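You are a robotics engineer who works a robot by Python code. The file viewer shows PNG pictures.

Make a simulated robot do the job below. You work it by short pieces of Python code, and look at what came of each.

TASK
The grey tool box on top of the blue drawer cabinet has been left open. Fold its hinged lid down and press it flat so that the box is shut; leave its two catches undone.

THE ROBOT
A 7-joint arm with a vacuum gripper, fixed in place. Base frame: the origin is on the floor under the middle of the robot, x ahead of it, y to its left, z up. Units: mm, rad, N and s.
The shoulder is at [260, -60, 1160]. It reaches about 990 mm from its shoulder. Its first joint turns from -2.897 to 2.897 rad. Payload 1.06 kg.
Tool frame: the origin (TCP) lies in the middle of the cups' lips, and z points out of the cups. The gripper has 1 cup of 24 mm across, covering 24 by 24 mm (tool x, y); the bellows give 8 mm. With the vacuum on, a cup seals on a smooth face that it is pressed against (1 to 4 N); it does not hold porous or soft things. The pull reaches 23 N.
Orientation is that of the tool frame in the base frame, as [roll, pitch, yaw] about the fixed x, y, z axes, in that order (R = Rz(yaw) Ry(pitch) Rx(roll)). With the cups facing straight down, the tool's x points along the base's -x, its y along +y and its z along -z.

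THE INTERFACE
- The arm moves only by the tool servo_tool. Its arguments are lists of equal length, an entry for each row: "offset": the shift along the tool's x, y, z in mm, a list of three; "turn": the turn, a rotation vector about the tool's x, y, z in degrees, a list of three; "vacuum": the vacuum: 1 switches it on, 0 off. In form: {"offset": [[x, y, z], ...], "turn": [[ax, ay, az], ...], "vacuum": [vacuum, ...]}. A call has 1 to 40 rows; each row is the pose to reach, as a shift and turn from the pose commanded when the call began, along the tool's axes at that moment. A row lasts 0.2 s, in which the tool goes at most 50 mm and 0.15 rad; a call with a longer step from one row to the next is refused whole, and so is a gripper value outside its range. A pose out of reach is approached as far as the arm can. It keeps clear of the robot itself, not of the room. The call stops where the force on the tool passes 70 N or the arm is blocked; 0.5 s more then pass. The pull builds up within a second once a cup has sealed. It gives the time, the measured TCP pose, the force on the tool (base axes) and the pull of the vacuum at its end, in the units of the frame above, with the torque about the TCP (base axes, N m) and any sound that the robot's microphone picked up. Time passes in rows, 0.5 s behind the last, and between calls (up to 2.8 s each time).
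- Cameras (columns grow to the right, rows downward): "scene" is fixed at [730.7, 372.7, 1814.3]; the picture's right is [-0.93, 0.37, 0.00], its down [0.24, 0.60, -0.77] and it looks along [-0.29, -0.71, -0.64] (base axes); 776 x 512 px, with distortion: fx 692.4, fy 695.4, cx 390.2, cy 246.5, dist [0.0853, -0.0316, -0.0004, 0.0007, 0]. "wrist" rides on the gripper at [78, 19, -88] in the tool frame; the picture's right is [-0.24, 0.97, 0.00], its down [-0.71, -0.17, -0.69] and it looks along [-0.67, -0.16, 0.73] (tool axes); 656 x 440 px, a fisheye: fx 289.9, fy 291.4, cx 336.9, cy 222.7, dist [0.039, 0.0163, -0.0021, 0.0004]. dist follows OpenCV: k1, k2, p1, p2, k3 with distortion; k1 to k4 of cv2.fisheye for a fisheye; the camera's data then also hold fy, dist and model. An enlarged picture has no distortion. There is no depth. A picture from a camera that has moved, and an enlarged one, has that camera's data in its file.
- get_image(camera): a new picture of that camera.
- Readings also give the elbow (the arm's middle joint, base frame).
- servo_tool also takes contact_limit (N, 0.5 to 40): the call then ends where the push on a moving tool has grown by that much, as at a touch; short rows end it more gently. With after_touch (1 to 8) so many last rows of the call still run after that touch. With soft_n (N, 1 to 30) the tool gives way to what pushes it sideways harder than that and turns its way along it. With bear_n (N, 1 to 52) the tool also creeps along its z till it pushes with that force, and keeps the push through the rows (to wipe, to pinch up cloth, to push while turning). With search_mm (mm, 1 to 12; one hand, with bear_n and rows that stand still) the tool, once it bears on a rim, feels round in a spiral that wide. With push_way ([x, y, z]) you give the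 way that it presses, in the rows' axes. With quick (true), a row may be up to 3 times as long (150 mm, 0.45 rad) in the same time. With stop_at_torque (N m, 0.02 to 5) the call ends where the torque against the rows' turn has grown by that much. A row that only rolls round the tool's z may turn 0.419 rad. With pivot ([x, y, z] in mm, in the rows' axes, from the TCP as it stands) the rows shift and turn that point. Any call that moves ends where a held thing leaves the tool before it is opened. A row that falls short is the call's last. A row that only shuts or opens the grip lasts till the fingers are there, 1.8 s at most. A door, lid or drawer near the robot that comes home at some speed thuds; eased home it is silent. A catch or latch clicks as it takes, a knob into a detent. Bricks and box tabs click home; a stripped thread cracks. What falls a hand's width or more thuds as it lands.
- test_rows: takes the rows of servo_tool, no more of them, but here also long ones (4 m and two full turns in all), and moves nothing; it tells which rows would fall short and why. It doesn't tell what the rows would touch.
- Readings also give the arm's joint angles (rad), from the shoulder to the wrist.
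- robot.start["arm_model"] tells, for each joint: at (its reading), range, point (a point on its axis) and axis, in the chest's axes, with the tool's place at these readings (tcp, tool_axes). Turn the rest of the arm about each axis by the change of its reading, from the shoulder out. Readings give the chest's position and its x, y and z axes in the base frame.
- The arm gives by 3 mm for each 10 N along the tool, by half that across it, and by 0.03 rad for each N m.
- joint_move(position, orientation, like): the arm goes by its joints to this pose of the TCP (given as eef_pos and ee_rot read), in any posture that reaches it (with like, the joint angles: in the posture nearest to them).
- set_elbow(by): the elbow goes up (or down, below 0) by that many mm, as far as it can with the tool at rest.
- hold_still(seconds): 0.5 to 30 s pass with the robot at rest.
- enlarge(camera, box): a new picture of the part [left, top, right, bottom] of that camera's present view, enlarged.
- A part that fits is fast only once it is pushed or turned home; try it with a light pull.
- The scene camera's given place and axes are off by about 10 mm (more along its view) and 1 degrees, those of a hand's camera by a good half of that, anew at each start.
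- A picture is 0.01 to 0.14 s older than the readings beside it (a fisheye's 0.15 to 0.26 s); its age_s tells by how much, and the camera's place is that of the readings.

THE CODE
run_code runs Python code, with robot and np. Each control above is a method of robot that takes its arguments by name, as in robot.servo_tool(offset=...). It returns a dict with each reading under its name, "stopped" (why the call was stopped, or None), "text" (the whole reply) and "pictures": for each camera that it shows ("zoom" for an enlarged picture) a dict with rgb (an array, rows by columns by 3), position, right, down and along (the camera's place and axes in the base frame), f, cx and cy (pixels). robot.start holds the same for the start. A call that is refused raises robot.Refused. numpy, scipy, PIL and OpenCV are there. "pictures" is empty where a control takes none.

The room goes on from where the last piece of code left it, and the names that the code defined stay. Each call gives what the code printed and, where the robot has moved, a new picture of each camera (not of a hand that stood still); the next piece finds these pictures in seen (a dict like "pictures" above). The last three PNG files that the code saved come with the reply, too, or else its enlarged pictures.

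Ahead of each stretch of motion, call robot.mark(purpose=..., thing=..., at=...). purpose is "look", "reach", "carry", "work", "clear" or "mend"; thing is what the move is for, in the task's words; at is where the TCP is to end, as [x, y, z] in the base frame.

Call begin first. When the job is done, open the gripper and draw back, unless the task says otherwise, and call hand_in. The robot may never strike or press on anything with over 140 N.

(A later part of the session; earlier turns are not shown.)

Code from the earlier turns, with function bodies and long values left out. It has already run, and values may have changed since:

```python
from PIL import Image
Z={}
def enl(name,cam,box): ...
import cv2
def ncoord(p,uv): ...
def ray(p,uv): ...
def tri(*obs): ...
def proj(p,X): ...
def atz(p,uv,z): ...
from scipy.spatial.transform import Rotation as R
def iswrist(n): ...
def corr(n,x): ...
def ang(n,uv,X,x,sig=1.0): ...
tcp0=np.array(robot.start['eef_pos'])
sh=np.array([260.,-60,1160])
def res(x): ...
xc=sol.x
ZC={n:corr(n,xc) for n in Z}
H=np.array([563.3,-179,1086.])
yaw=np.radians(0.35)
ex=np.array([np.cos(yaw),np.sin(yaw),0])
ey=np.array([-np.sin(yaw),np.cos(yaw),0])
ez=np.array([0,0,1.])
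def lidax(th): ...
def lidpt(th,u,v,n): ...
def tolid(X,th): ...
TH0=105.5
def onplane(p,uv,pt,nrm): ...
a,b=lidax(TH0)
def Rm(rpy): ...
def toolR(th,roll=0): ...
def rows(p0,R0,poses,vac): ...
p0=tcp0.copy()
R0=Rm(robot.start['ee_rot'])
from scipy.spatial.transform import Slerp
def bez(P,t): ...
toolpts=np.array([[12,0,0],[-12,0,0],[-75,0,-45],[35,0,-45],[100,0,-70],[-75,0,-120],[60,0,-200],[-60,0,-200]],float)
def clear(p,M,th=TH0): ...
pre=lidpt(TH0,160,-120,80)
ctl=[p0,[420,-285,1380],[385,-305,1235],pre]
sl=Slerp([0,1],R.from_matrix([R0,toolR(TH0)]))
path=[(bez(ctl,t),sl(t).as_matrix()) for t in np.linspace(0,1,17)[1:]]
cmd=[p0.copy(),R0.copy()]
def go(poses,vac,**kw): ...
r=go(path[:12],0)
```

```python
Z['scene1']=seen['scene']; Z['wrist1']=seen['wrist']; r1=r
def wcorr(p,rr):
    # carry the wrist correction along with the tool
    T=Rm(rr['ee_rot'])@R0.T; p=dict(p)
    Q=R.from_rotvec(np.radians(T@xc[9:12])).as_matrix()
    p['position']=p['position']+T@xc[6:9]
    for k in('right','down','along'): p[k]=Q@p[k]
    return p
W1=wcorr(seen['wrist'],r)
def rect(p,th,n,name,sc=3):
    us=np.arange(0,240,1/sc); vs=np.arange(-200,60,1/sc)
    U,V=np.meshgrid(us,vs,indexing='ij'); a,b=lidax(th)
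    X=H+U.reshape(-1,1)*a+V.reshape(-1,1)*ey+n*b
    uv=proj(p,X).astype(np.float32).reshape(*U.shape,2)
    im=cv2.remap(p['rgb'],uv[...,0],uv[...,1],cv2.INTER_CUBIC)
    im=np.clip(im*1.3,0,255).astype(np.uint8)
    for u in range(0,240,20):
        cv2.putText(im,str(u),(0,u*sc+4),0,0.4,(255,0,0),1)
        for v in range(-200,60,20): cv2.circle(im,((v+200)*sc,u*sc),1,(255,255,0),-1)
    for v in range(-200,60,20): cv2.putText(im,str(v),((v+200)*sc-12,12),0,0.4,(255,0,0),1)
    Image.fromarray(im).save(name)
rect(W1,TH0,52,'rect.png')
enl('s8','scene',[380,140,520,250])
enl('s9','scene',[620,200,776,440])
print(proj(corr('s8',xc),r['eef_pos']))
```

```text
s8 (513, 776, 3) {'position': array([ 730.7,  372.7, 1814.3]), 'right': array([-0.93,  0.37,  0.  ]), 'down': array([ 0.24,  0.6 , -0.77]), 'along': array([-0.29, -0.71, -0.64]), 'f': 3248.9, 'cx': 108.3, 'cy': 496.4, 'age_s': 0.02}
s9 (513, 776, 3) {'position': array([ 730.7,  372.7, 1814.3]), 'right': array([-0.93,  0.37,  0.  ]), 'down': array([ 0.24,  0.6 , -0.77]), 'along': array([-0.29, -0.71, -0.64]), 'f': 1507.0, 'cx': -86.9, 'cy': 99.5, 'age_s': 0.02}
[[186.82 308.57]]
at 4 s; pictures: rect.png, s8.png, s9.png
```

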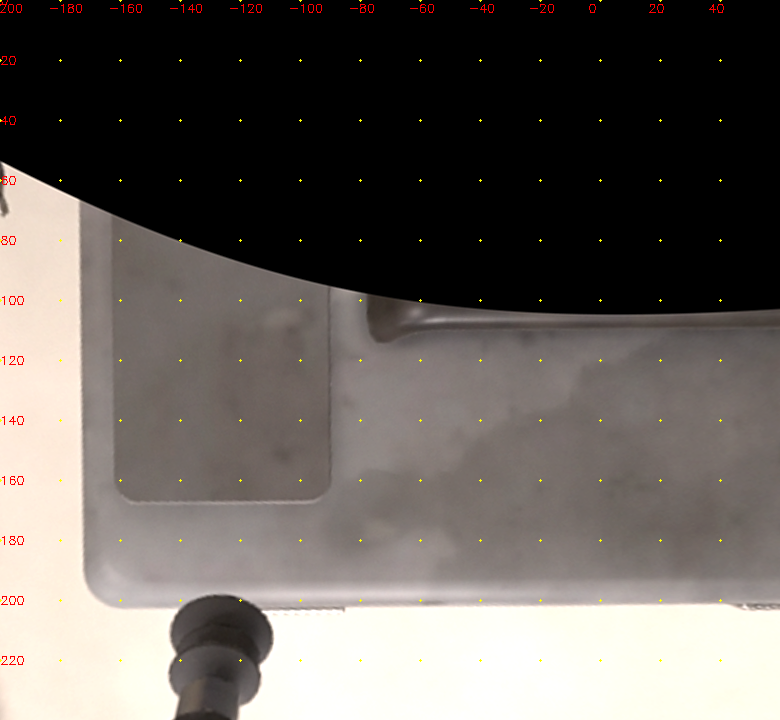

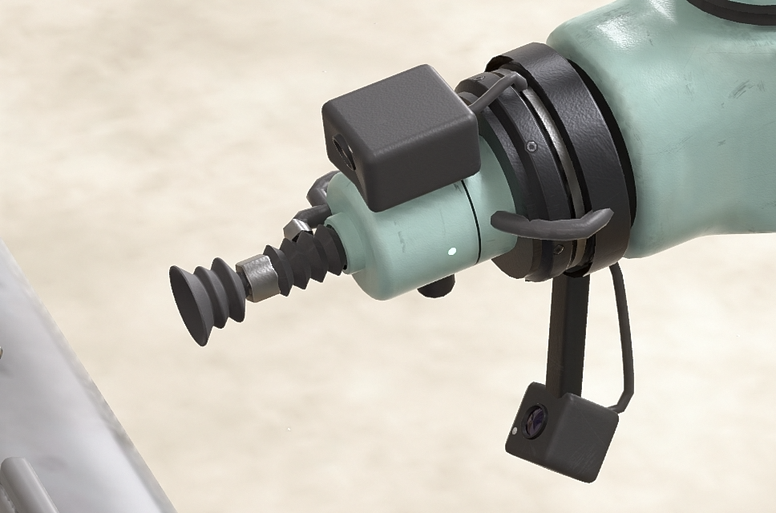

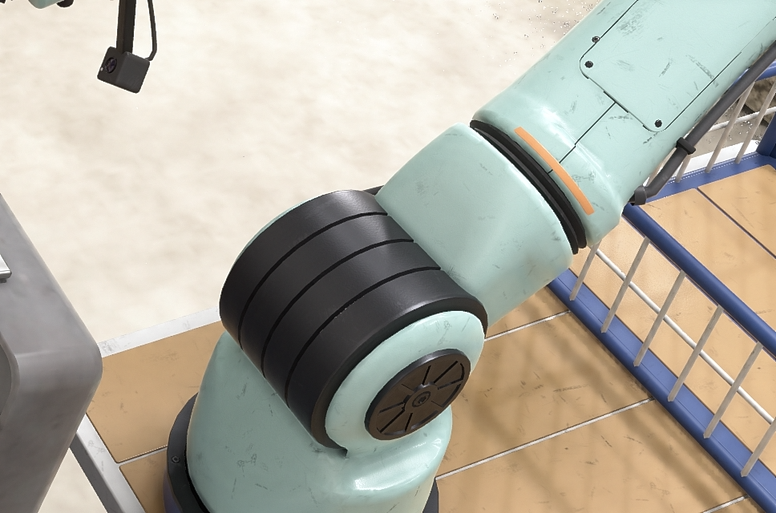

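```python
am=robot.start['arm_model']; ch=np.array(robot.start['chest position'])
def fk(q):
    Rr=np.eye(3);t=np.zeros(3);pts=[];axs=[]
    for i in range(7):
        pt=Rr@np.array(am['point'][i])+t; ax=Rr@np.array(am['axis'][i]); ax/=np.linalg.norm(ax)
        pts.append(pt+ch);axs.append(ax)
        Q=R.from_rotvec(ax*(q[i]-am['at'][i])).as_matrix(); Rr=Q@Rr; t=Q@(t-pt)+pt
    return Rr@np.array(am['tcp'])+t+ch, Rr@np.array(am['tool_axes']).T, np.array(pts),np.array(axs)
lo,hi=np.array(am['range']).T
def ik(q,p,M):
    q=np.array(q,float)
    for _ in range(200):
        x,Mx,pts,axs=fk(q); e=np.r_[(p-x)/1000,R.from_matrix(M@Mx.T).as_rotvec()]
        if np.linalg.norm(e)<1e-5: break
        J=np.vstack([np.cross(axs,(x-pts)/1000).T,axs.T]); dq=np.linalg.pinv(J)@e
        act=((q>=hi)&(dq>0))|((q<=lo)&(dq<0))
        if act.any(): J[:,act]=0; dq=np.linalg.pinv(J)@e
        q=np.clip(q+dq*min(1,0.02/np.abs(dq).max()),lo,hi)
    return q,np.linalg.norm(e)
q=np.array(am['at'])
for p,M in path[:12]: q,e=ik(q,p,M)
print(q,fk(q)[2][3], r1['joint angles'],fk(r1['joint angles'])[0])
for uv in [(700,270),(776,345)]: print('rail top',[onplane(corr('s9',xc),uv,np.array([x,0,0]),np.array([1.,0,0])) for x in(-15,-50)])
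GU,GV=145,-126
q=np.array(r1['joint angles'])
ctl=[cmd[0],cmd[0]+np.array([5,-3,-22]),lidpt(TH0,GU,GV,100),lidpt(TH0,GU,GV,64)]
sl=Slerp([0,1],R.from_matrix([cmd[1],toolR(TH0)]))
path2=[(bez(ctl,t),sl(min(1,t*1.25)).as_matrix()) for t in np.linspace(0,1,6)[1:]]
arc=[(lidpt(t,GU,GV,50),toolR(t)) for t in np.linspace(TH0,0,15)]
for p,M in path2+arc:
    q,e=ik(q,p,M); P=fk(q)[2]; print(p,q,round(e,4),P[3],P[5])
print(robot.test_rows(**rows(cmd[0],cmd[1],path2+arc,0))['text'])
```

```text
[-0.05 -1.02 -1.02  2.53  0.67  0.47 -1.58] [ -78.05 -108.61 1394.45] [-0.044, -1.009, -1.021, 2.524, 0.686, 0.482, -1.599] [ 415.74 -298.86 1254.42]
rail top [array([ -15.  ,  -50.55, 1111.38]), array([ -50.  ,  -70.74, 1078.15])]
rail top [array([ -15.  ,   14.67, 1108.87]), array([ -50.  ,   -2.45, 1075.52])]
[ 419.39 -301.02 1238.57] [-0.14 -1.16 -1.11  2.56  0.69  0.38 -1.7 ] 0.0 [-102.3  -146.13 1341.44] [ 221.95 -302.06 1253.45]
[ 424.83 -302.8  1224.79] [-0.22 -1.24 -1.26  2.57  0.85  0.37 -2.  ] 0.0 [-109.58 -178.98 1304.39] [ 226.99 -303.91 1216.84]
[ 433.27 -304.3  1213.58] [-0.3  -1.37 -1.38  2.57  0.96  0.35 -2.25] 0.0 [-113.66 -214.53 1250.08] [ 237.66 -305.47 1182.93]
[ 445.84 -305.31 1207.38] [-0.38 -1.47 -1.5   2.55  1.11  0.38 -2.54] 0.0 [-105.55 -249.75 1204.67] [ 255.05 -306.52 1154.42]
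[ 463.65 -305.61 1208.62] [-0.46 -1.47 -1.53  2.54  1.24  0.37 -2.7 ] 0.0 [ -90.83 -275.9  1203.49] [ 272.87 -306.82 1155.66]
[ 477.14 -305.53 1212.36] [-0.51 -1.47 -1.55  2.53  1.34  0.36 -2.83] 0.0 [ -78.77 -294.42 1202.94] [ 286.36 -306.73 1159.4 ]
[ 494.46 -305.42 1222.67] [-0.54 -1.35 -1.47  2.51  1.43  0.27 -2.78] 0.0 [ -64.65 -299.3  1253.77] [ 298.38 -306.66 1195.19]
[ 512.99 -305.31 1230.62] [-0.56 -1.2  -1.4   2.49  1.46  0.22 -2.68] 0.0 [ -42.24 -296.05 1315.86] [ 315.   -306.56 1229.09]
[ 532.39 -305.19 1236.07] [-0.57 -0.99 -1.35  2.45  1.42  0.23 -2.48] 0.0 [  -5.82 -275.32 1392.96] [ 335.91 -306.44 1260.53]
[ 552.35 -305.07 1238.93] [-0.56 -0.75 -1.31  2.4   1.34  0.3  -2.24] 0.0 [  47.44 -235.91 1468.49] [ 360.77 -306.29 1288.95]
[ 572.51 -304.95 1239.15] [-0.52 -0.52 -1.27  2.34  1.26  0.38 -2.01] 0.0 [ 110.69 -188.71 1524.  ] [ 389.15 -306.12 1313.87]
[ 592.52 -304.82 1236.72] [-0.47 -0.31 -1.21  2.28  1.17  0.46 -1.8 ] 0.0 [ 174.98 -143.98 1556.46] [ 420.55 -305.93 1334.85]
[ 612.04 -304.7  1231.68] [-0.41 -0.16 -1.13  2.21  1.07  0.52 -1.6 ] 0.0 [ 231.02 -110.27 1570.13] [ 454.43 -305.72 1351.53]
[ 630.73 -304.59 1224.14] [-0.38 -0.04 -1.06  2.15  0.93  0.56 -1.4 ] 0.0 [ 276.17  -89.48 1572.95] [ 490.2  -305.5  1363.62]
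[ 648.27 -304.48 1214.2 ] [-0.39  0.08 -1.05  2.09  0.83  0.63 -1.24] 0.0 [ 322.43  -70.29 1569.58] [ 527.25 -305.27 1370.91]
[ 664.35 -304.39 1202.05] [-0.39  0.21 -1.05  2.01  0.77  0.72 -1.14] 0.0 [ 371.14  -50.69 1559.3 ] [ 564.93 -305.03 1373.28]
[ 678.71 -304.3  1187.9 ] [-0.37  0.33 -1.04  1.94  0.73  0.82 -1.06] 0.0 [ 416.81  -35.03 1543.12] [ 602.6  -304.8  1370.69]
[ 691.08 -304.22 1171.98] [-0.34  0.45 -1.02  1.87  0.68  0.91 -0.99] 0.0 [ 457.88  -24.06 1522.84] [ 639.61 -304.57 1363.18]
[ 701.26 -304.16 1154.58] [-0.32  0.55 -0.99  1.8   0.64  1.   -0.93] 0.0 [ 494.4   -17.12 1499.73] [ 675.3  -304.35 1350.88]
[ 709.07 -304.11 1136.  ] [-0.29  0.65 -0.97  1.73  0.6   1.09 -0.88] 0.0 [ 526.71  -13.39 1474.62] [ 709.08 -304.14 1334.  ]
every row is in reach
at 4 s; pictures: scene, wrist
```

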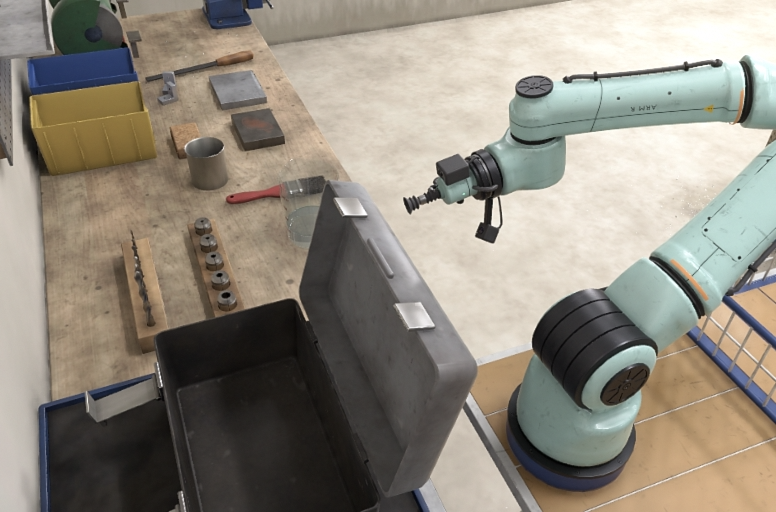

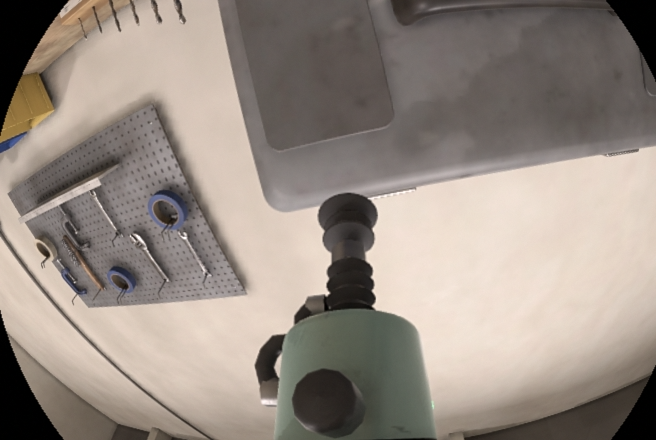

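```python
def manifold(q,p,M,n=60,step=0.05):
    out=[]
    for sgn in(1,-1):
        qq=np.array(q,float); prev=None
        for i in range(n):
            x,Mx,pts,axs=fk(qq); J=np.vstack([np.cross(axs,(x-pts)/1000).T,axs.T]); nv=np.linalg.svd(J)[2][-1]
            if prev is None: nv=nv*sgn*np.sign(nv[1])
            elif nv@prev<0: nv=-nv
            prev=nv; qq=qq+nv*step
            for _ in range(5):
                x,Mx,pts,axs=fk(qq); e=np.r_[(p-x)/1000,R.from_matrix(M@Mx.T).as_rotvec()]
                J=np.vstack([np.cross(axs,(x-pts)/1000).T,axs.T]); qq=qq+np.linalg.pinv(J)@e
            out.append((sgn*(i+1),qq.copy()))
    return sorted(out,key=lambda a:a[0])
for GU,GV,th in[(145,-126,TH0),(147,-138,TH0)]:
    p,M=lidpt(TH0,GU,GV,66),toolR(th)
    q,e=ik(r1['joint angles'],p,M); print('--',GU,GV,th,q,e,fk(q)[2][3])
    for i,qq in manifold(q,p,M):
        if i>0 and i%5==0: print(i,qq,fk(qq)[2][3],bool(((qq>=lo)&(qq<=hi)).all()))
```

```text
-- 145 -126 105.5 [-0.45 -1.47 -1.53  2.54  1.22  0.37 -2.69] 1.5036175895698775e-09 [ -92.47 -273.21 1203.57]
5 [-0.46 -1.35 -1.61  2.53  1.33  0.51 -2.8 ] [ -83.25 -273.85 1249.2 ] True
10 [-0.48 -1.21 -1.7   2.53  1.4   0.66 -2.87] [ -65.19 -274.07 1300.9 ] True
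15 [-0.52 -1.06 -1.8   2.53  1.45  0.83 -2.91] [ -37.89 -273.8  1352.08] True
20 [-0.57 -0.92 -1.9   2.53  1.49  0.99 -2.93] [  -2.79 -273.1  1398.39] True
25 [-0.65 -0.79 -2.02  2.53  1.52  1.15 -2.95] [  37.49 -272.03 1437.12] True
30 [-0.75 -0.68 -2.16  2.53  1.55  1.29 -2.96] [  79.4  -270.74 1466.95] True
35 [-0.87 -0.59 -2.31  2.53  1.57  1.42 -2.96] [ 119.49 -269.39 1488.11] True
40 [-1.   -0.52 -2.47  2.53  1.59  1.52 -2.96] [ 155.76 -268.08 1502.19] True
45 [-1.15 -0.47 -2.65  2.53  1.6   1.62 -2.95] [ 187.99 -266.86 1511.14] False
50 [-1.31 -0.44 -2.82  2.53  1.62  1.7  -2.95] [ 216.99 -265.72 1516.55] False
55 [-1.46 -0.43 -3.    2.53  1.63  1.77 -2.94] [ 243.87 -264.62 1519.43] False
60 [-1.62 -0.42 -3.17  2.53  1.64  1.85 -2.94] [ 269.73 -263.53 1520.31] False
-- 147 -138 105.5 [-0.45 -1.47 -1.51  2.51  1.17  0.37 -2.61] 1.6975437725190304e-08 [ -92.01 -273.81 1204.36]
5 [-0.46 -1.35 -1.59  2.5   1.28  0.5  -2.73] [ -83.59 -274.2  1247.03] True
10 [-0.48 -1.22 -1.68  2.5   1.36  0.65 -2.81] [ -66.89 -274.15 1296.8 ] True
15 [-0.51 -1.08 -1.78  2.5   1.42  0.81 -2.86] [ -41.04 -273.65 1347.31] True
20 [-0.56 -0.94 -1.88  2.49  1.47  0.97 -2.89] [  -7.15 -272.76 1393.8 ] True
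25 [-0.64 -0.81 -2.    2.49  1.51  1.13 -2.91] [  32.31 -271.58 1433.24] True
30 [-0.73 -0.69 -2.13  2.49  1.54  1.27 -2.92] [  73.92 -270.23 1464.02] True
35 [-0.85 -0.6  -2.28  2.49  1.56  1.4  -2.92] [ 114.14 -268.86 1486.12] True
40 [-0.98 -0.53 -2.45  2.49  1.58  1.51 -2.92] [ 150.75 -267.56 1500.94] True
45 [-1.13 -0.48 -2.62  2.49  1.6   1.6  -2.92] [ 183.3  -266.38 1510.43] False
50 [-1.28 -0.45 -2.79  2.49  1.62  1.69 -2.92] [ 212.5  -265.29 1516.22] False
55 [-1.44 -0.43 -2.97  2.49  1.63  1.76 -2.91] [ 239.44 -264.27 1519.4 ] False
60 [-1.6  -0.42 -3.15  2.49  1.65  1.83 -2.9 ] [ 265.21 -263.28 1520.54] False
at 4 s; pictures: none, as the robot has not moved
```

```python
q1=np.array(r1['joint angles'])
GU,GV,ROLL=145,-130,30
for nn in(75,):
  for seed in([-0.48,-1.21,-1.7,2.53,1.4,0.66,-2.35],[-0.52,-1.06,-1.8,2.53,1.45,0.83,-2.4]):
    p,M=lidpt(TH0,GU,GV,nn),toolR(TH0,ROLL)
    qt,e=ik(seed,p,M); print('target',qt,e)
    for t in np.linspace(0,1,9):
        x,Mx,P,_=fk(q1+(qt-q1)*t); print('  ',x,tolid(x,TH0),round(clear(x,Mx)),P[3])
    q=qt
    for th in np.linspace(TH0,0,8):
        q,e=ik(q,lidpt(th,GU,GV,48),toolR(th,ROLL)); P=fk(q)[2]; print('     ',round(th),q,round(e,4),P[3],P[5])
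```

```text
target [-0.46 -1.2  -1.71  2.52  1.35  0.69 -2.29] 2.079136706778513e-08
   [ 415.74 -298.86 1254.42] [ 201.92 -118.96   97.89] 38 [ -76.77 -107.4  1396.53]
   [ 419.42 -295.6  1247.94] [ 194.69 -115.72   96.05] 36 [ -80.58 -127.05 1386.03]
   [ 423.45 -293.23 1242.48] [ 188.35 -113.38   93.61] 35 [ -83.04 -146.93 1375.22]
   [ 427.74 -292.09 1237.67] [ 182.57 -112.26   90.76] 33 [ -84.13 -166.92 1364.13]
   [ 432.24 -292.43 1233.06] [ 176.92 -112.63   87.66] 30 [ -83.85 -186.91 1352.79]
   [ 436.97 -294.39 1228.12] [ 170.9  -114.61   84.43] 28 [ -82.2  -206.78 1341.21]
   [ 441.98 -298.   1222.3 ] [ 163.95 -118.26   81.18] 25 [ -79.19 -226.44 1329.44]
   [ 447.33 -303.18 1215.01] [ 155.51 -123.47   78.  ] 22 [ -74.85 -245.78 1317.51]
   [ 453.07 -309.68 1205.68] [ 145. -130.   75.] 20 [ -69.21 -264.69 1305.44]
      106 [-0.54 -1.23 -1.69  2.51  1.47  0.63 -2.4 ] 0.0 [ -54.   -294.54 1293.4 ] [ 288.31 -310.71 1159.93]
      90 [-0.55 -0.97 -1.52  2.47  1.55  0.48 -2.2 ] 0.0 [  -9.52 -270.27 1393.34] [ 317.02 -310.53 1229.1 ]
      75 [-0.54 -0.66 -1.36  2.38  1.42  0.41 -1.78] 0.0 [  69.45 -219.48 1491.01] [ 362.73 -310.27 1288.44]
      60 [-0.48 -0.28 -1.25  2.26  1.22  0.5  -1.32] 0.0 [ 187.93 -138.42 1560.17] [ 422.31 -309.91 1333.85]
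      45 [-0.42 -0.01 -1.13  2.14  0.97  0.59 -0.92] 0.0 [ 286.99  -85.9  1572.65] [ 491.64 -309.48 1362.21]
      30 [-0.41  0.26 -1.12  2.    0.84  0.76 -0.68] 0.0 [ 386.81  -42.41 1554.37] [ 565.96 -309.02 1371.55]
      15 [-0.36  0.49 -1.08  1.85  0.75  0.94 -0.52] 0.0 [ 471.49  -16.89 1514.35] [ 640.15 -308.56 1361.24]
      0 [-0.3   0.69 -1.03  1.72  0.65  1.12 -0.41] 0.0 [ 537.48   -7.49 1464.28] [ 709.1  -308.13 1332.  ]
target [-0.5  -1.05 -1.81  2.52  1.41  0.85 -2.35] 4.6884268460959945e-09
   [ 415.74 -298.86 1254.42] [ 201.92 -118.96   97.89] 38 [ -76.77 -107.4  1396.53]
   [ 420.91 -292.45 1244.51] [ 190.98 -112.58   95.52] 36 [ -76.34 -128.55 1391.83]
   [ 426.01 -287.29 1237.18] [ 182.54 -107.45   92.53] 33 [ -74.69 -149.46 1386.96]
   [ 430.97 -284.1  1231.82] [ 176.05 -104.29   89.16] 31 [ -71.84 -170.07 1381.95]
   [ 435.75 -283.43 1227.66] [ 170.76 -103.65   85.66] 28 [ -67.83 -190.28 1376.84]
   [ 440.36 -285.62 1223.85] [ 165.86 -105.87   82.25] 25 [ -62.7  -210.03 1371.64]
   [ 444.81 -290.82 1219.49] [ 160.48 -111.09   79.16] 23 [ -56.48 -229.25 1366.4 ]
   [ 449.08 -298.93 1213.7 ] [ 153.78 -119.23   76.65] 21 [ -49.22 -247.88 1361.15]
   [ 453.07 -309.68 1205.68] [ 145. -130.   75.] 20 [ -40.99 -265.87 1355.92]
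      106 [-0.58 -1.07 -1.79  2.51  1.51  0.81 -2.43] 0.0 [ -25.85 -291.27 1350.08] [ 288.31 -310.7  1159.93]
      90 [-0.55 -0.81 -1.6   2.47  1.58  0.66 -2.2 ] 0.0 [  25.23 -248.34 1444.08] [ 317.02 -310.54 1229.1 ]
      75 [-0.51 -0.54 -1.41  2.38  1.48  0.54 -1.82] 0.0 [  98.92 -194.26 1516.89] [ 362.73 -310.27 1288.44]
      60 [-0.43 -0.23 -1.24  2.26  1.26  0.56 -1.36] 0.0 [ 201.38 -126.92 1564.47] [ 422.31 -309.91 1333.85]
      45 [-0.38 -0.01 -1.09  2.14  0.98  0.59 -0.92] 0.0 [ 287.27  -85.65 1572.65] [ 491.64 -309.48 1362.21]
      30 [-0.39  0.24 -1.08  2.    0.82  0.75 -0.66] 0.0 [ 382.21  -46.52 1555.97] [ 565.96 -309.02 1371.55]
      15 [-0.34  0.48 -1.05  1.86  0.72  0.93 -0.51] 0.0 [ 467.11  -20.92 1517.36] [ 640.15 -308.56 1361.24]
      0 [-0.29  0.68 -1.    1.72  0.63  1.11 -0.39] 0.0 [ 533.96  -11.05 1468.01] [ 709.1  -308.13 1332.  ]
at 4 s; pictures: none, as the robot has not moved
```

```python
p,M=lidpt(TH0,GU,GV,72),toolR(TH0,ROLL)
qt,e=ik([-0.5,-1.07,-1.8,2.52,1.41,0.83,-2.35],p,M)
robot.mark(purpose='reach',thing="the tool box's lid",at=lidpt(TH0,GU,GV,50).tolist())
r=robot.joint_move(position=p.tolist(),orientation=R.from_matrix(M).as_euler('xyz').tolist(),like=qt.tolist())
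print(r['text'],qt); cmd[0],cmd[1]=p.copy(),M.copy()
print(tolid(np.array(r['eef_pos']),TH0),np.degrees(R.from_matrix(M.T@Rm(r['ee_rot'])).as_rotvec()))
```

```text
Traceback (most recent call last):
  File "code15", line 4, in <module>
    r=robot.joint_move(position=p.tolist(),orientation=R.from_matrix(M).as_euler('xyz').tolist(),like=qt.tolist())
Refused: it found no way there; nothing moved
at 4 s; pictures: scene, wrist
```

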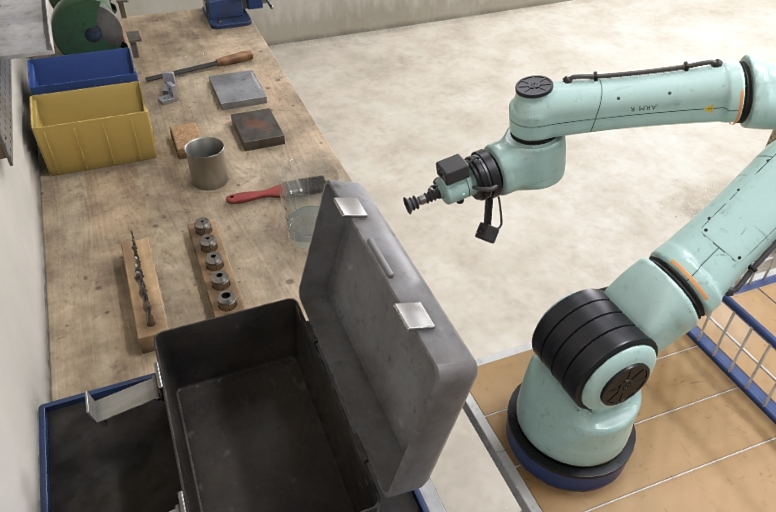

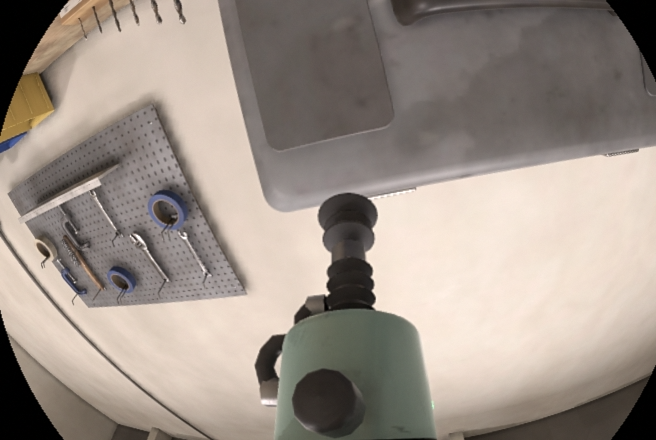

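```python
def mkpath(roll,th=TH0,n=6,nn=66):
    ctl=[cmd[0],cmd[0]+np.array([8,-6,-20]),lidpt(TH0,GU,GV,90),lidpt(TH0,GU,GV,nn)]
    sl=Slerp([0,1],R.from_matrix([cmd[1],toolR(th,roll)]))
    return [(bez(ctl,t),sl(t).as_matrix()) for t in np.linspace(0,1,n+1)[1:]]
print(cmd[0])
starts=[(0,q1)]+[(i,qq) for i,qq in manifold(q1,*fk(q1)[:2],n=20) if i in(5,10,15,20)]
for i,qs in starts:
    print('start',i,qs,fk(qs)[2][3])
    for roll in(-15,0,20,40,60,90):
        q=qs.copy(); zmin=1e9; q4=0
        for p,M in mkpath(roll)+[(lidpt(TH0,GU,GV,47),toolR(TH0,roll))]:
            q,e=ik(q,p,M); zmin=min(zmin,fk(q)[2][3][2]); q4=max(q4,q[3])
        print('   ',roll,q,round(e,4),fk(q)[2][3],round(zmin),round(q4,3))
```

```text
[ 415.83 -299.17 1252.51]
start 0 [-0.04 -1.01 -1.02  2.52  0.69  0.48 -1.6 ] [ -76.77 -107.4  1396.53]
    -15 [-0.5  -1.47 -1.52  2.51  1.29  0.35 -3.  ] 0.0064 [ -80.49 -291.72 1203.95] 1204 2.566
    0 [-0.52 -1.47 -1.55  2.52  1.35  0.36 -2.82] 0.0 [ -75.94 -298.43 1203.01] 1203 2.566
    20 [-0.52 -1.47 -1.55  2.52  1.35  0.36 -2.48] 0.0 [ -75.93 -298.43 1203.01] 1203 2.566
    40 [-0.52 -1.47 -1.55  2.52  1.35  0.36 -2.13] 0.0 [ -75.93 -298.43 1203.01] 1203 2.552
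    60 [-0.52 -1.47 -1.55  2.52  1.35  0.36 -1.78] 0.0 [ -75.94 -298.43 1203.01] 1203 2.534
    90 [-0.52 -1.44 -1.56  2.52  1.37  0.39 -1.27] 0.0 [ -74.5  -298.26 1213.64] 1214 2.524
start 5 [-0.01 -0.92 -1.07  2.5   0.82  0.56 -1.76] [ -57.16  -96.75 1423.92]
    -15 [-0.5  -1.47 -1.52  2.51  1.29  0.35 -3.  ] 0.0064 [ -80.49 -291.72 1203.95] 1204 2.566
    0 [-0.52 -1.47 -1.55  2.52  1.35  0.36 -2.82] 0.0 [ -75.94 -298.43 1203.01] 1203 2.566
    20 [-0.52 -1.47 -1.55  2.52  1.35  0.36 -2.48] 0.0 [ -75.93 -298.43 1203.01] 1203 2.553
    40 [-0.52 -1.47 -1.55  2.52  1.35  0.36 -2.13] 0.0 [ -75.93 -298.43 1203.01] 1203 2.533
    60 [-0.52 -1.47 -1.55  2.52  1.35  0.36 -1.78] 0.0 [ -75.93 -298.43 1203.05] 1203 2.526
    90 [-0.54 -1.27 -1.66  2.51  1.45  0.58 -1.35] 0.0 [ -59.49 -296.39 1276.07] 1276 2.519
start 10 [ 0.03 -0.82 -1.12  2.48  0.95  0.66 -1.91] [ -30.48  -85.43 1454.22]
    -15 [-0.5  -1.47 -1.52  2.51  1.29  0.35 -3.  ] 0.0064 [ -80.49 -291.72 1203.95] 1204 2.56
    0 [-0.52 -1.47 -1.55  2.52  1.35  0.36 -2.82] 0.0 [ -75.94 -298.43 1203.01] 1203 2.547
    20 [-0.52 -1.47 -1.55  2.52  1.35  0.36 -2.48] 0.0 [ -75.93 -298.43 1203.01] 1203 2.531
    40 [-0.53 -1.41 -1.58  2.51  1.39  0.42 -2.17] 0.0 [ -72.64 -298.04 1224.82] 1225 2.523
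    60 [-0.54 -1.28 -1.66  2.51  1.45  0.57 -1.87] 0.0 [ -60.52 -296.53 1272.92] 1273 2.519
    90 [-0.56 -1.14 -1.75  2.51  1.5   0.73 -1.38] 0.0 [ -38.09 -293.75 1326.9 ] 1327 2.517
start 15 [ 0.08 -0.7  -1.16  2.47  1.06  0.78 -2.03] [   4.81  -74.48 1485.97]
    -15 [-0.5  -1.47 -1.52  2.51  1.29  0.35 -3.  ] 0.0064 [ -80.49 -291.72 1203.95] 1204 2.537
    0 [-0.53 -1.42 -1.58  2.52  1.38  0.41 -2.86] 0.0 [ -73.37 -298.13 1220.67] 1221 2.527
    20 [-0.54 -1.3  -1.65  2.51  1.44  0.55 -2.56] 0.0 [ -62.47 -296.77 1266.74] 1267 2.52
    40 [-0.55 -1.2  -1.71  2.51  1.48  0.66 -2.24] 0.0 [ -49.22 -295.13 1303.12] 1303 2.518
    60 [-0.57 -1.12 -1.76  2.51  1.5   0.75 -1.9 ] 0.0 [ -35.28 -293.42 1332.25] 1332 2.517
    90 [-0.59 -1.02 -1.82  2.51  1.53  0.86 -1.39] 0.0 [ -14.41 -290.87 1366.64] 1367 2.516
start 20 [ 0.14 -0.56 -1.2   2.46  1.15  0.92 -2.14] [  48.9   -65.51 1516.37]
    -15 [-0.5  -1.47 -1.52  2.51  1.29  0.35 -3.  ] 0.0064 [ -80.49 -291.72 1203.95] 1204 2.527
    0 [-0.56 -1.16 -1.73  2.51  1.49  0.71 -2.95] 0.0 [ -41.92 -294.23 1319.19] 1319 2.52
    20 [-0.57 -1.1  -1.77  2.51  1.51  0.78 -2.61] 0.0 [ -30.49 -292.84 1340.93] 1341 2.517
    40 [-0.59 -1.04 -1.81  2.51  1.52  0.84 -2.26] 0.0 [ -19.   -291.44 1359.77] 1360 2.516
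    60 [-0.6  -0.99 -1.84  2.51  1.54  0.9  -1.92] 0.0 [  -7.55 -290.06 1376.29] 1376 2.516
    90 [-0.63 -0.93 -1.89  2.51  1.55  0.97 -1.4 ] 0.0 [   9.33 -288.02 1397.58] 1398 2.515
at 4 s; pictures: none, as the robot has not moved
```

```python
robot.mark(purpose='reach',thing="the tool box's lid",at=lidpt(TH0,GU,GV,50).tolist())
r=robot.set_elbow(by=115); print(r['text'])
for roll in(0,20,40):
    q=np.array(r['joint angles']); zmin=1e9
    for p,M in mkpath(roll)+[(lidpt(TH0,GU,GV,47),toolR(TH0,roll))]:
        q,e=ik(q,p,M); zmin=min(zmin,fk(q)[2][3][2])
    print(roll,q,round(e,4),fk(q)[2][3],round(zmin))
    print(robot.test_rows(**rows(cmd[0],cmd[1],mkpath(roll)+[(lidpt(t,GU,GV,47),toolR(t,roll)) for t in np.linspace(TH0,0,15)],0))['text'])
```

```text
clock: 5.1
eef_pos: [416.4, -300.9, 1254.0]
ee_rot: [3.134, 1.383, -3.141]
contact_force: [0.3, 0.7, 0.2]
ft_torque: [-0.02, 0.02, 0.01]
pull: 0.1
joint angles: [0.141, -0.569, -1.192, 2.463, 1.145, 0.911, -2.135]
elbow: [45.2, -66.2, 1517.1]
chest position: [261.2, 0.5, 1158.5]
chest axes: [[1.0, 0.0, -0.0006], [0.0, 1.0, 0.0005], [0.0006, -0.0005, 1.0]]
0 [-0.56 -1.17 -1.73  2.51  1.49  0.69 -2.94] 0.0 [ -43.99 -294.49 1314.84] 1315
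every row is in reach
20 [-0.57 -1.11 -1.77  2.51  1.51  0.77 -2.6 ] 0.0 [ -32.38 -293.07 1337.57] 1338
every row is in reach
40 [-0.59 -1.05 -1.8   2.51  1.52  0.83 -2.26] 0.0 [ -20.7  -291.65 1357.13] 1357
every row is in reach
at 5 s; pictures: scene, wrist
```

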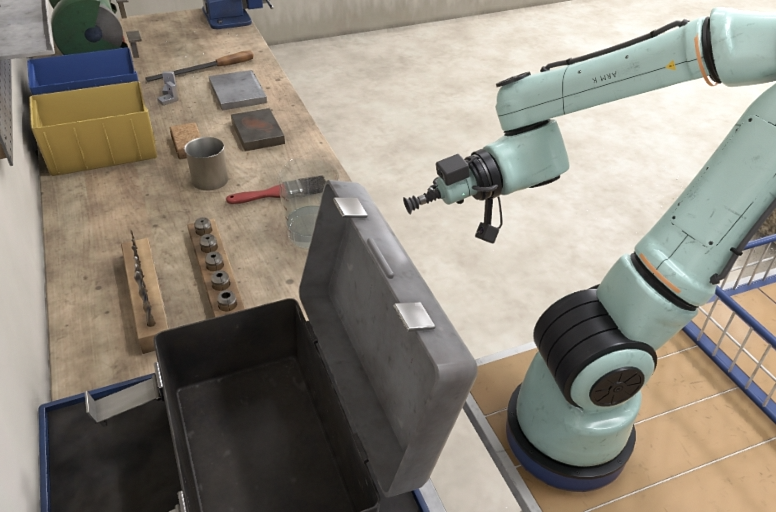

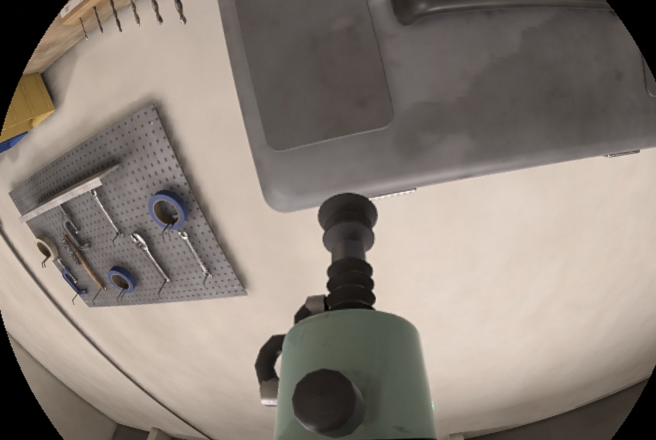

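```python
ROLL=25; GU,GV=142,-128
r=go(mkpath(ROLL,n=7,nn=64),0); r2=r
print(tolid(np.array(r['eef_pos']),TH0),np.degrees(R.from_matrix(cmd[1].T@Rm(r['ee_rot'])).as_rotvec()))
```

```text
clock: 6.9
eef_pos: [462.7, -308.7, 1207.5]
ee_rot: [0.986, 1.058, 1.057]
contact_force: [0.5, -1.4, 0.5]
ft_torque: [-0.04, 0.01, 0.0]
pull: 0.0
joint angles: [-0.524, -1.08, -1.794, 2.524, 1.443, 0.819, -2.47]
elbow: [-39.8, -277.6, 1347.4]
joints allow a turn about the tool's z of: [5.411, -0.698]
chest position: [260.4, -0.7, 1160.4]
chest axes: [[1.0, 0.0, -0.0005], [0.0, 1.0, 0.0009], [0.0005, -0.0009, 1.0]]
[ 144.18 -129.08   65.23] [-0.26 -0.12  0.2 ]
at 7 s; pictures: scene, wrist
```

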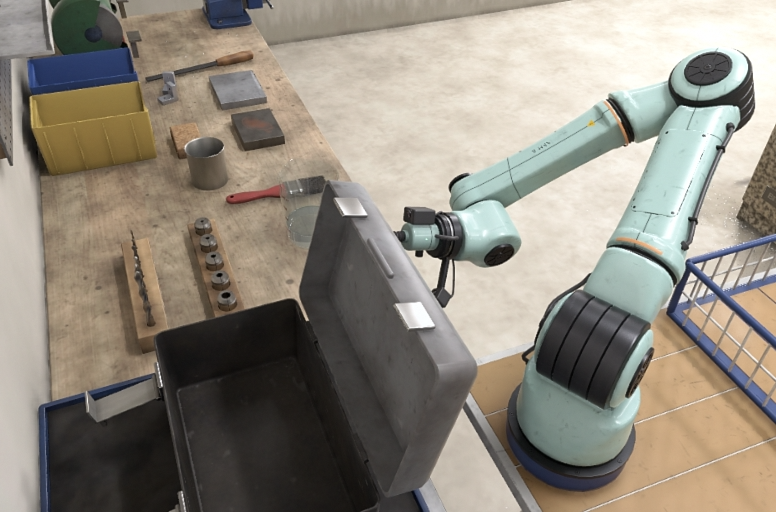

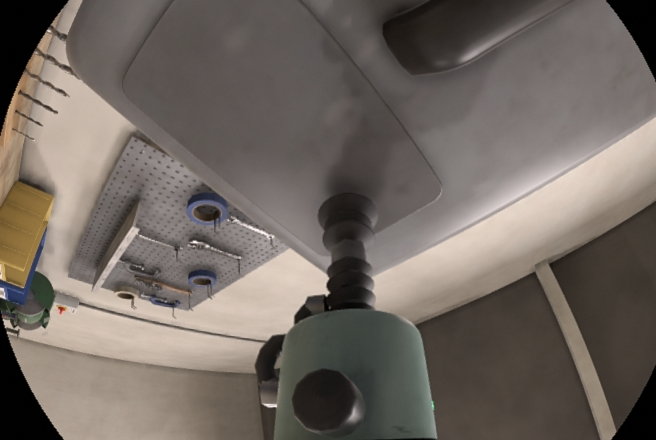

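```python
W2=wcorr(seen['wrist'],r2)
for a_,b_ in[((391,125),(441,192)),((406,25),(416,74))]:
    X,e=tri((W1,a_),(W2,b_)); print(tolid(X,TH0),e)
rect(W2,TH0,50,'rect2.png'); rect(W1,TH0,50,'rect1.png')
```

```text
[166.66 -92.47  51.95] [np.float64(0.06348491349606672), np.float64(0.0634849134960986)]
[113.86 -74.16  52.15] [np.float64(1.2371374078632738), np.float64(1.2371374078634378)]
at 7 s; pictures: rect2.png, rect1.png
```

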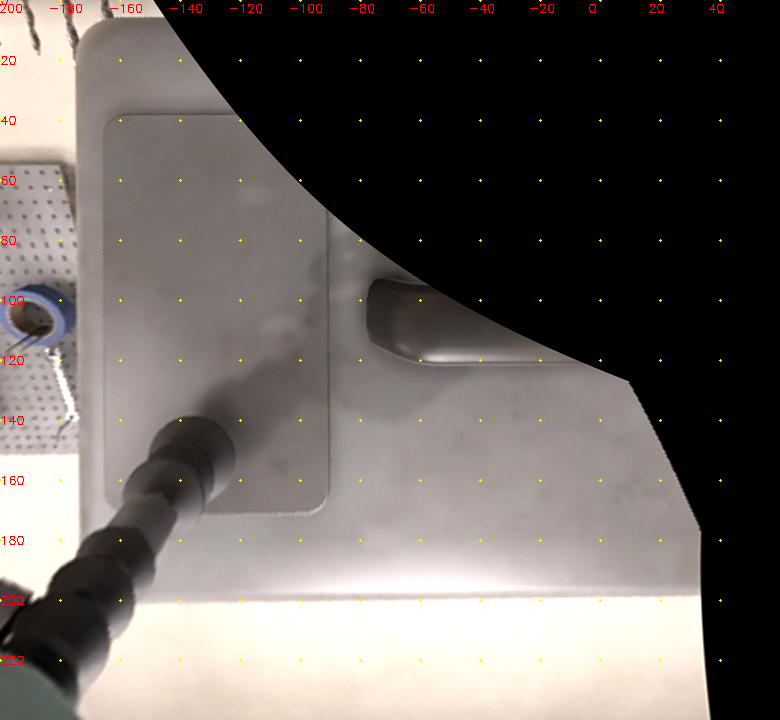

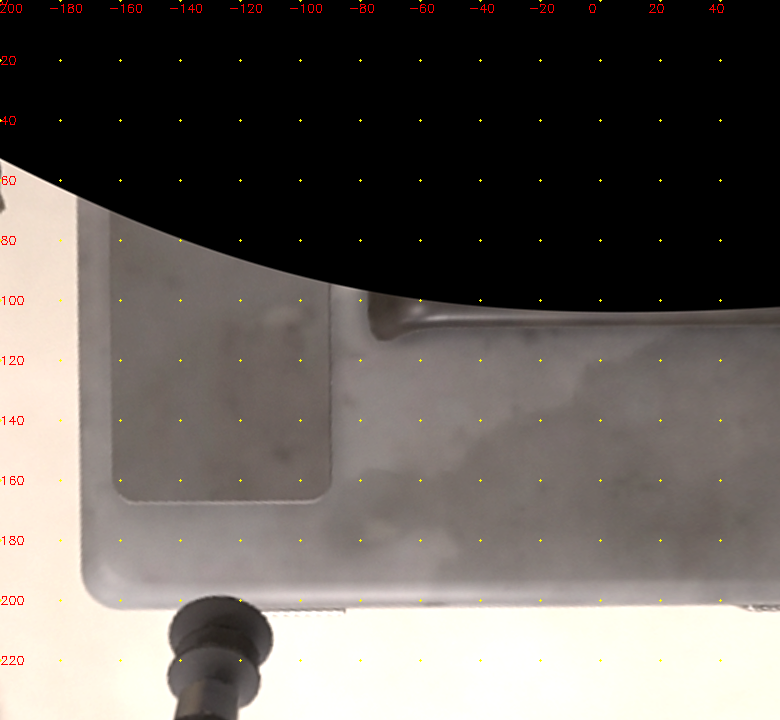

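```python
robot.mark(purpose='reach',thing="the tool box's lid",at=lidpt(TH0-1.5,GU,GV,47).tolist())
poses=[(lidpt(TH0,GU,GV,n),toolR(TH0,ROLL)) for n in(58,52,47)]+[(lidpt(TH0-1.5,GU,GV,47),toolR(TH0-1.5,ROLL))]
r=go(poses,1); r3=r
print(tolid(np.array(r['eef_pos']),TH0))
```

```text
clock: 8.0
eef_pos: [482.3, -308.6, 1213.8]
ee_rot: [1.045, 1.071, 1.107]
contact_force: [-3.2, -0.5, -2.9]
ft_torque: [0.04, 0.11, -0.07]
pull: 22.5
joint angles: [-0.572, -1.063, -1.765, 2.52, 1.531, 0.773, -2.513]
elbow: [-23.1, -289.3, 1356.2]
joints allow a turn about the tool's z of: [5.411, -0.524]
chest position: [260.0, -1.4, 1159.4]
chest axes: [[1.0, -0.0001, 0.0], [0.0001, 1.0, 0.0011], [0.0, -0.0011, 1.0]]
[ 145.01 -129.1    44.66]
at 8 s; pictures: scene, wrist
```

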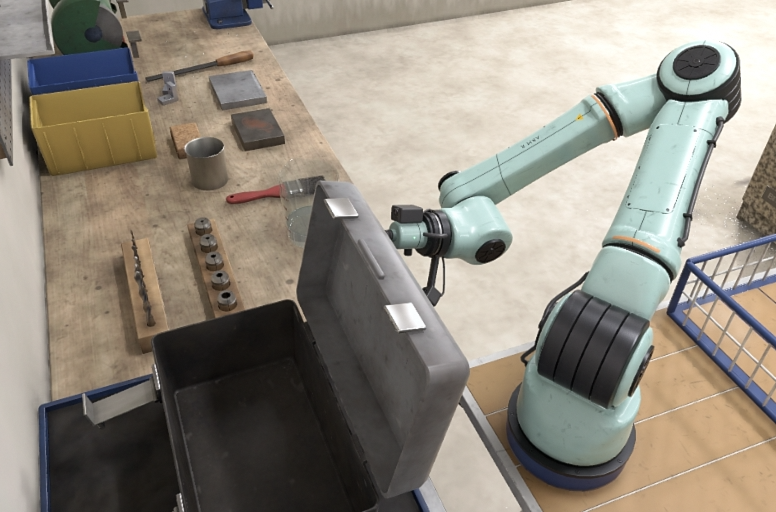

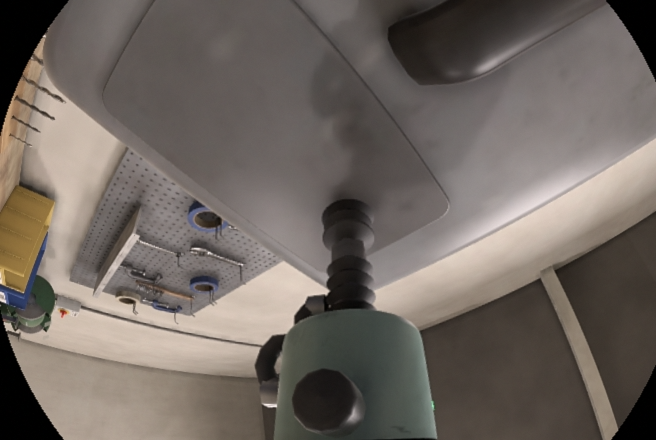

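```python
enl('s3b','scene',[60,300,330,512])
enl('s4b','scene',[290,170,400,250])
enl('s5b','scene',[370,280,490,400])
enl('s2b','scene',[270,320,490,512])
def track(n0,n1,uv,h=22,s=90):
    A=cv2.cvtColor(Z[n0]['rgb'],cv2.COLOR_RGB2GRAY);B=cv2.cvtColor(Z[n1]['rgb'],cv2.COLOR_RGB2GRAY)
    A=cv2.copyMakeBorder(A,150,150,150,150,cv2.BORDER_REPLICATE);B=cv2.copyMakeBorder(B,150,150,150,150,cv2.BORDER_REPLICATE)
    x,y=uv[0]+150,uv[1]+150
    m=cv2.matchTemplate(B[y-h-s:y+h+s,x-h-s:x+h+s],A[y-h:y+h,x-h:x+h],cv2.TM_CCOEFF_NORMED); _,c,_,l=cv2.minMaxLoc(m)
    return (uv[0]+l[0]-s,uv[1]+l[1]-s),c
def boxshift(sfx):
    for n,uv,z in[('s3',(293,88),1086),('s3',(625,15),1086),('s3',(352,465),1086),('s3',(130,230),1060),('s2',(375,490),1086),('s3',(25,255),985)]:
        uv1,c=track(n,n+sfx,uv); X=atz(ZC[n],uv,z); print(n,uv,uv1,round(c,2),X,atz(ZC[n],uv1,z)-X)
boxshift('b')
for n,uv,y in[('s4',(318,179),-297.9),('s4',(380,288),-260.3),('s5',(236,102),-98),('s5',(296,205),-60.2)]:
    uv1,c=track(n,n+'b',uv); f=lambda w:onplane(ZC[n],w,np.array([0,y,0]),np.array([0,1.,0])); print(uv1,round(c,2),f(uv),f(uv1)-f(uv))
```

```text
s3b (513, 776, 3) {'position': array([ 730.7,  372.7, 1814.3]), 'right': array([-0.93,  0.37,  0.  ]), 'down': array([ 0.24,  0.6 , -0.77]), 'along': array([-0.29, -0.71, -0.64]), 'f': 1700.2, 'cx': 859.8, 'cy': -128.8, 'age_s': 0.014}
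s4b (513, 776, 3) {'position': array([ 730.7,  372.7, 1814.3]), 'right': array([-0.93,  0.37,  0.  ]), 'down': array([ 0.24,  0.6 , -0.77]), 'along': array([-0.29, -0.71, -0.64]), 'f': 4462.2, 'cx': 678.7, 'cy': 490.3, 'age_s': 0.014}
s5b (513, 776, 3) {'position': array([ 730.7,  372.7, 1814.3]), 'right': array([-0.93,  0.37,  0.  ]), 'down': array([ 0.24,  0.6 , -0.77]), 'along': array([-0.29, -0.71, -0.64]), 'f': 2985.0, 'cx': 216.8, 'cy': -143.4, 'age_s': 0.014}
s2b (513, 776, 3) {'position': array([ 730.7,  372.7, 1814.3]), 'right': array([-0.93,  0.37,  0.  ]), 'down': array([ 0.24,  0.6 , -0.77]), 'along': array([-0.29, -0.71, -0.64]), 'f': 1884.9, 'cx': 415.6, 'cy': -198.7, 'age_s': 0.014}
s3 (293, 88) (287, 92) 0.98 [ 766.02 -346.94 1086.  ] [3.59 1.92 0.  ]
s3 (625, 15) (622, 23) 0.94 [ 573.04 -337.68 1086.  ] [3.52 5.86 0.  ]
s3 (352, 465) (348, 469) 0.98 [ 772.87  -97.33 1086.  ] [2.06 1.4  0.  ]
s3 (130, 230) (123, 232) 0.92 [ 863.64 -298.12 1060.  ] [3.6  0.07 0.  ]
s2 (375, 490) (372, 493) 0.98 [ 572.45   -5.56 1086.  ] [1.66 0.82 0.  ]
s3 (25, 255) (25, 255) 1.0 [ 935.3 -367.7  985. ] [0. 0. 0.]
(257, 186) 0.98 [ 518.96 -297.9  1295.64] [12.45 -0.    1.42]
(319, 296) 1.0 [ 519.03 -260.3  1296.07] [12.14  0.    1.3 ]
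(194, 109) 0.98 [ 517.85  -98.   1295.64] [11.15 -0.    1.48]
(254, 213) 0.98 [ 517.9   -60.2  1296.74] [10.82  0.    1.32]
at 8 s; pictures: s4b.png, s5b.png, s2b.png
```

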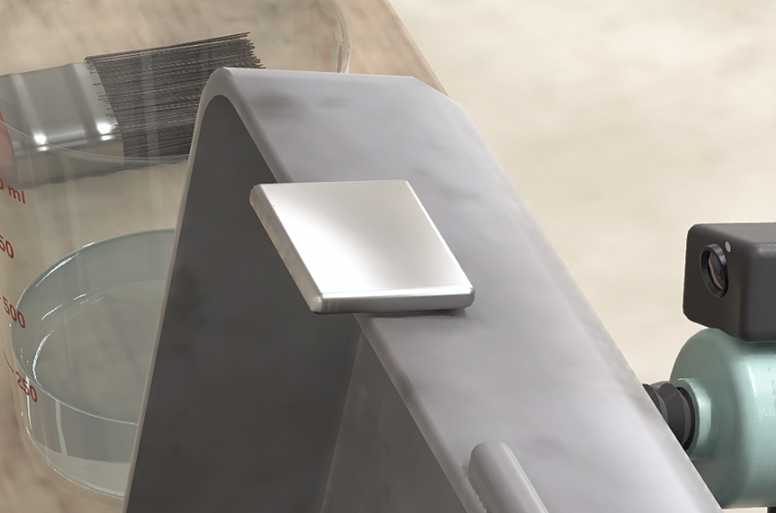

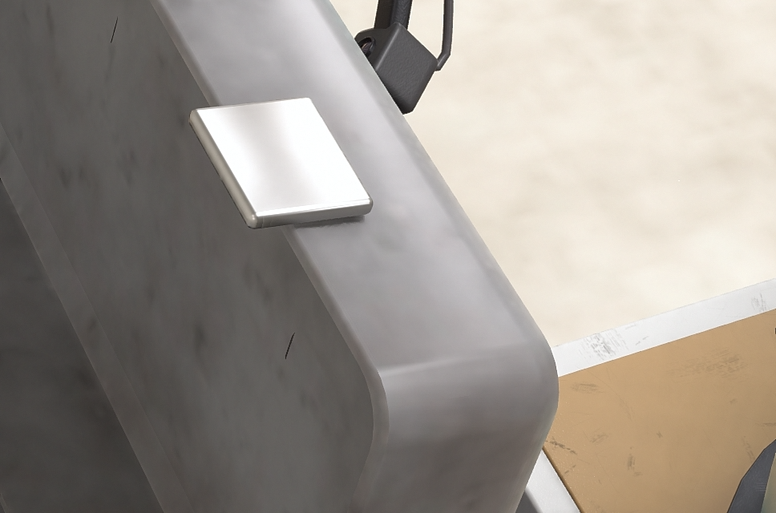

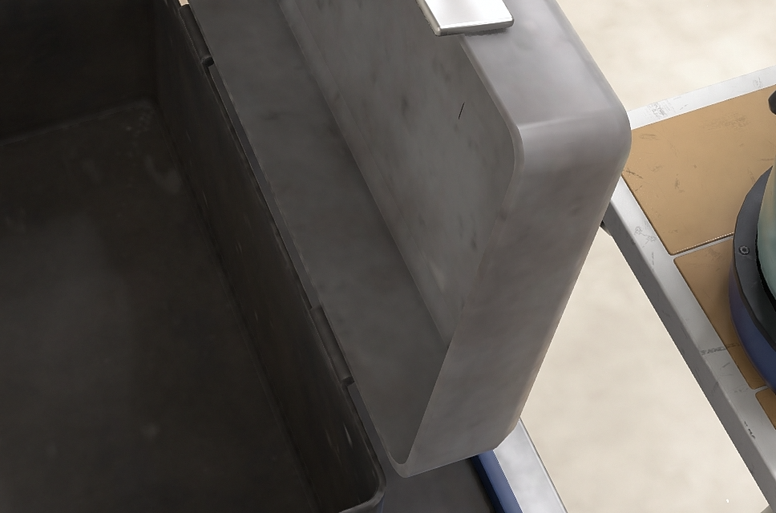

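```python
H=np.array([565.8,-177.5,1086.]); yaw=np.radians(0.7)
ex=np.array([np.cos(yaw),np.sin(yaw),0]); ey=np.array([-np.sin(yaw),np.cos(yaw),0])
off=np.array(r3['eef_pos'])-cmd[0]; TH1=103.2
g=tolid(np.array(r3['eef_pos']),TH1); print(off,g)
Mg=cmd[1].copy()
def arcpose(th,du=0,dn=0):
    return lidpt(th,g[0]+du,g[1],g[2]+dn)-off, R.from_rotvec(ey*np.radians(TH1+0.7-th)).as_matrix()@Mg
robot.mark(purpose='work',thing="the tool box's lid",at=arcpose(0)[0].tolist())
poses=[arcpose(t,du=-1.5) for t in(102,99.5,96,92,88,84,80,77)]
r=go(poses,1); r4=r
print(tolid(np.array(r['eef_pos']),77), np.array(r['eef_pos'])-cmd[0])
def enlq(name,cam,box):
    Z[name]=robot.enlarge(camera=cam,box=box)['pictures']['zoom']
enlq('s3c','scene',[60,300,330,512]); enlq('s2c','scene',[270,320,490,512]); boxshift('c')
```

```text
[-1.83 -1.11  1.39] [ 143.85 -130.07   53.66]
clock: 10.0
eef_pos: [548.0, -307.2, 1236.8]
ee_rot: [2.064, 1.082, 2.024]
contact_force: [-1.1, -1.3, 0.6]
ft_torque: [0.12, -0.02, 0.06]
pull: 22.9
joint angles: [-0.513, -0.592, -1.417, 2.403, 1.504, 0.529, -1.965]
elbow: [83.6, -204.4, 1505.7]
joints allow a turn about the tool's z of: [4.887, -2.269]
chest position: [260.0, -1.1, 1159.4]
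chest axes: [[1.0, -0.0001, 0.0], [0.0001, 1.0, 0.0009], [0.0, -0.0009, 1.0]]
[ 142.57 -129.47   52.81] [-0.95 -0.51  1.41]
s3 (293, 88) (284, 93) 0.96 [ 766.02 -346.94 1086.  ] [5.27 2.11 0.  ]
s3 (625, 15) (619, 24) 0.81 [ 573.04 -337.68 1086.  ] [5.42 6.04 0.  ]
s3 (352, 465) (347, 472) 0.99 [ 772.87  -97.33 1086.  ] [2.73 2.77 0.  ]
s3 (130, 230) (120, 233) 0.9 [ 863.64 -298.12 1060.  ] [5.15 0.21 0.  ]
s2 (375, 490) (372, 493) 0.95 [ 572.45   -5.56 1086.  ] [1.66 0.82 0.  ]
s3 (25, 255) (25, 255) 1.0 [ 935.3 -367.7  985. ] [0. 0. 0.]
at 10 s; pictures: scene, wrist, 043_zoom.png, 044_zoom.png
```

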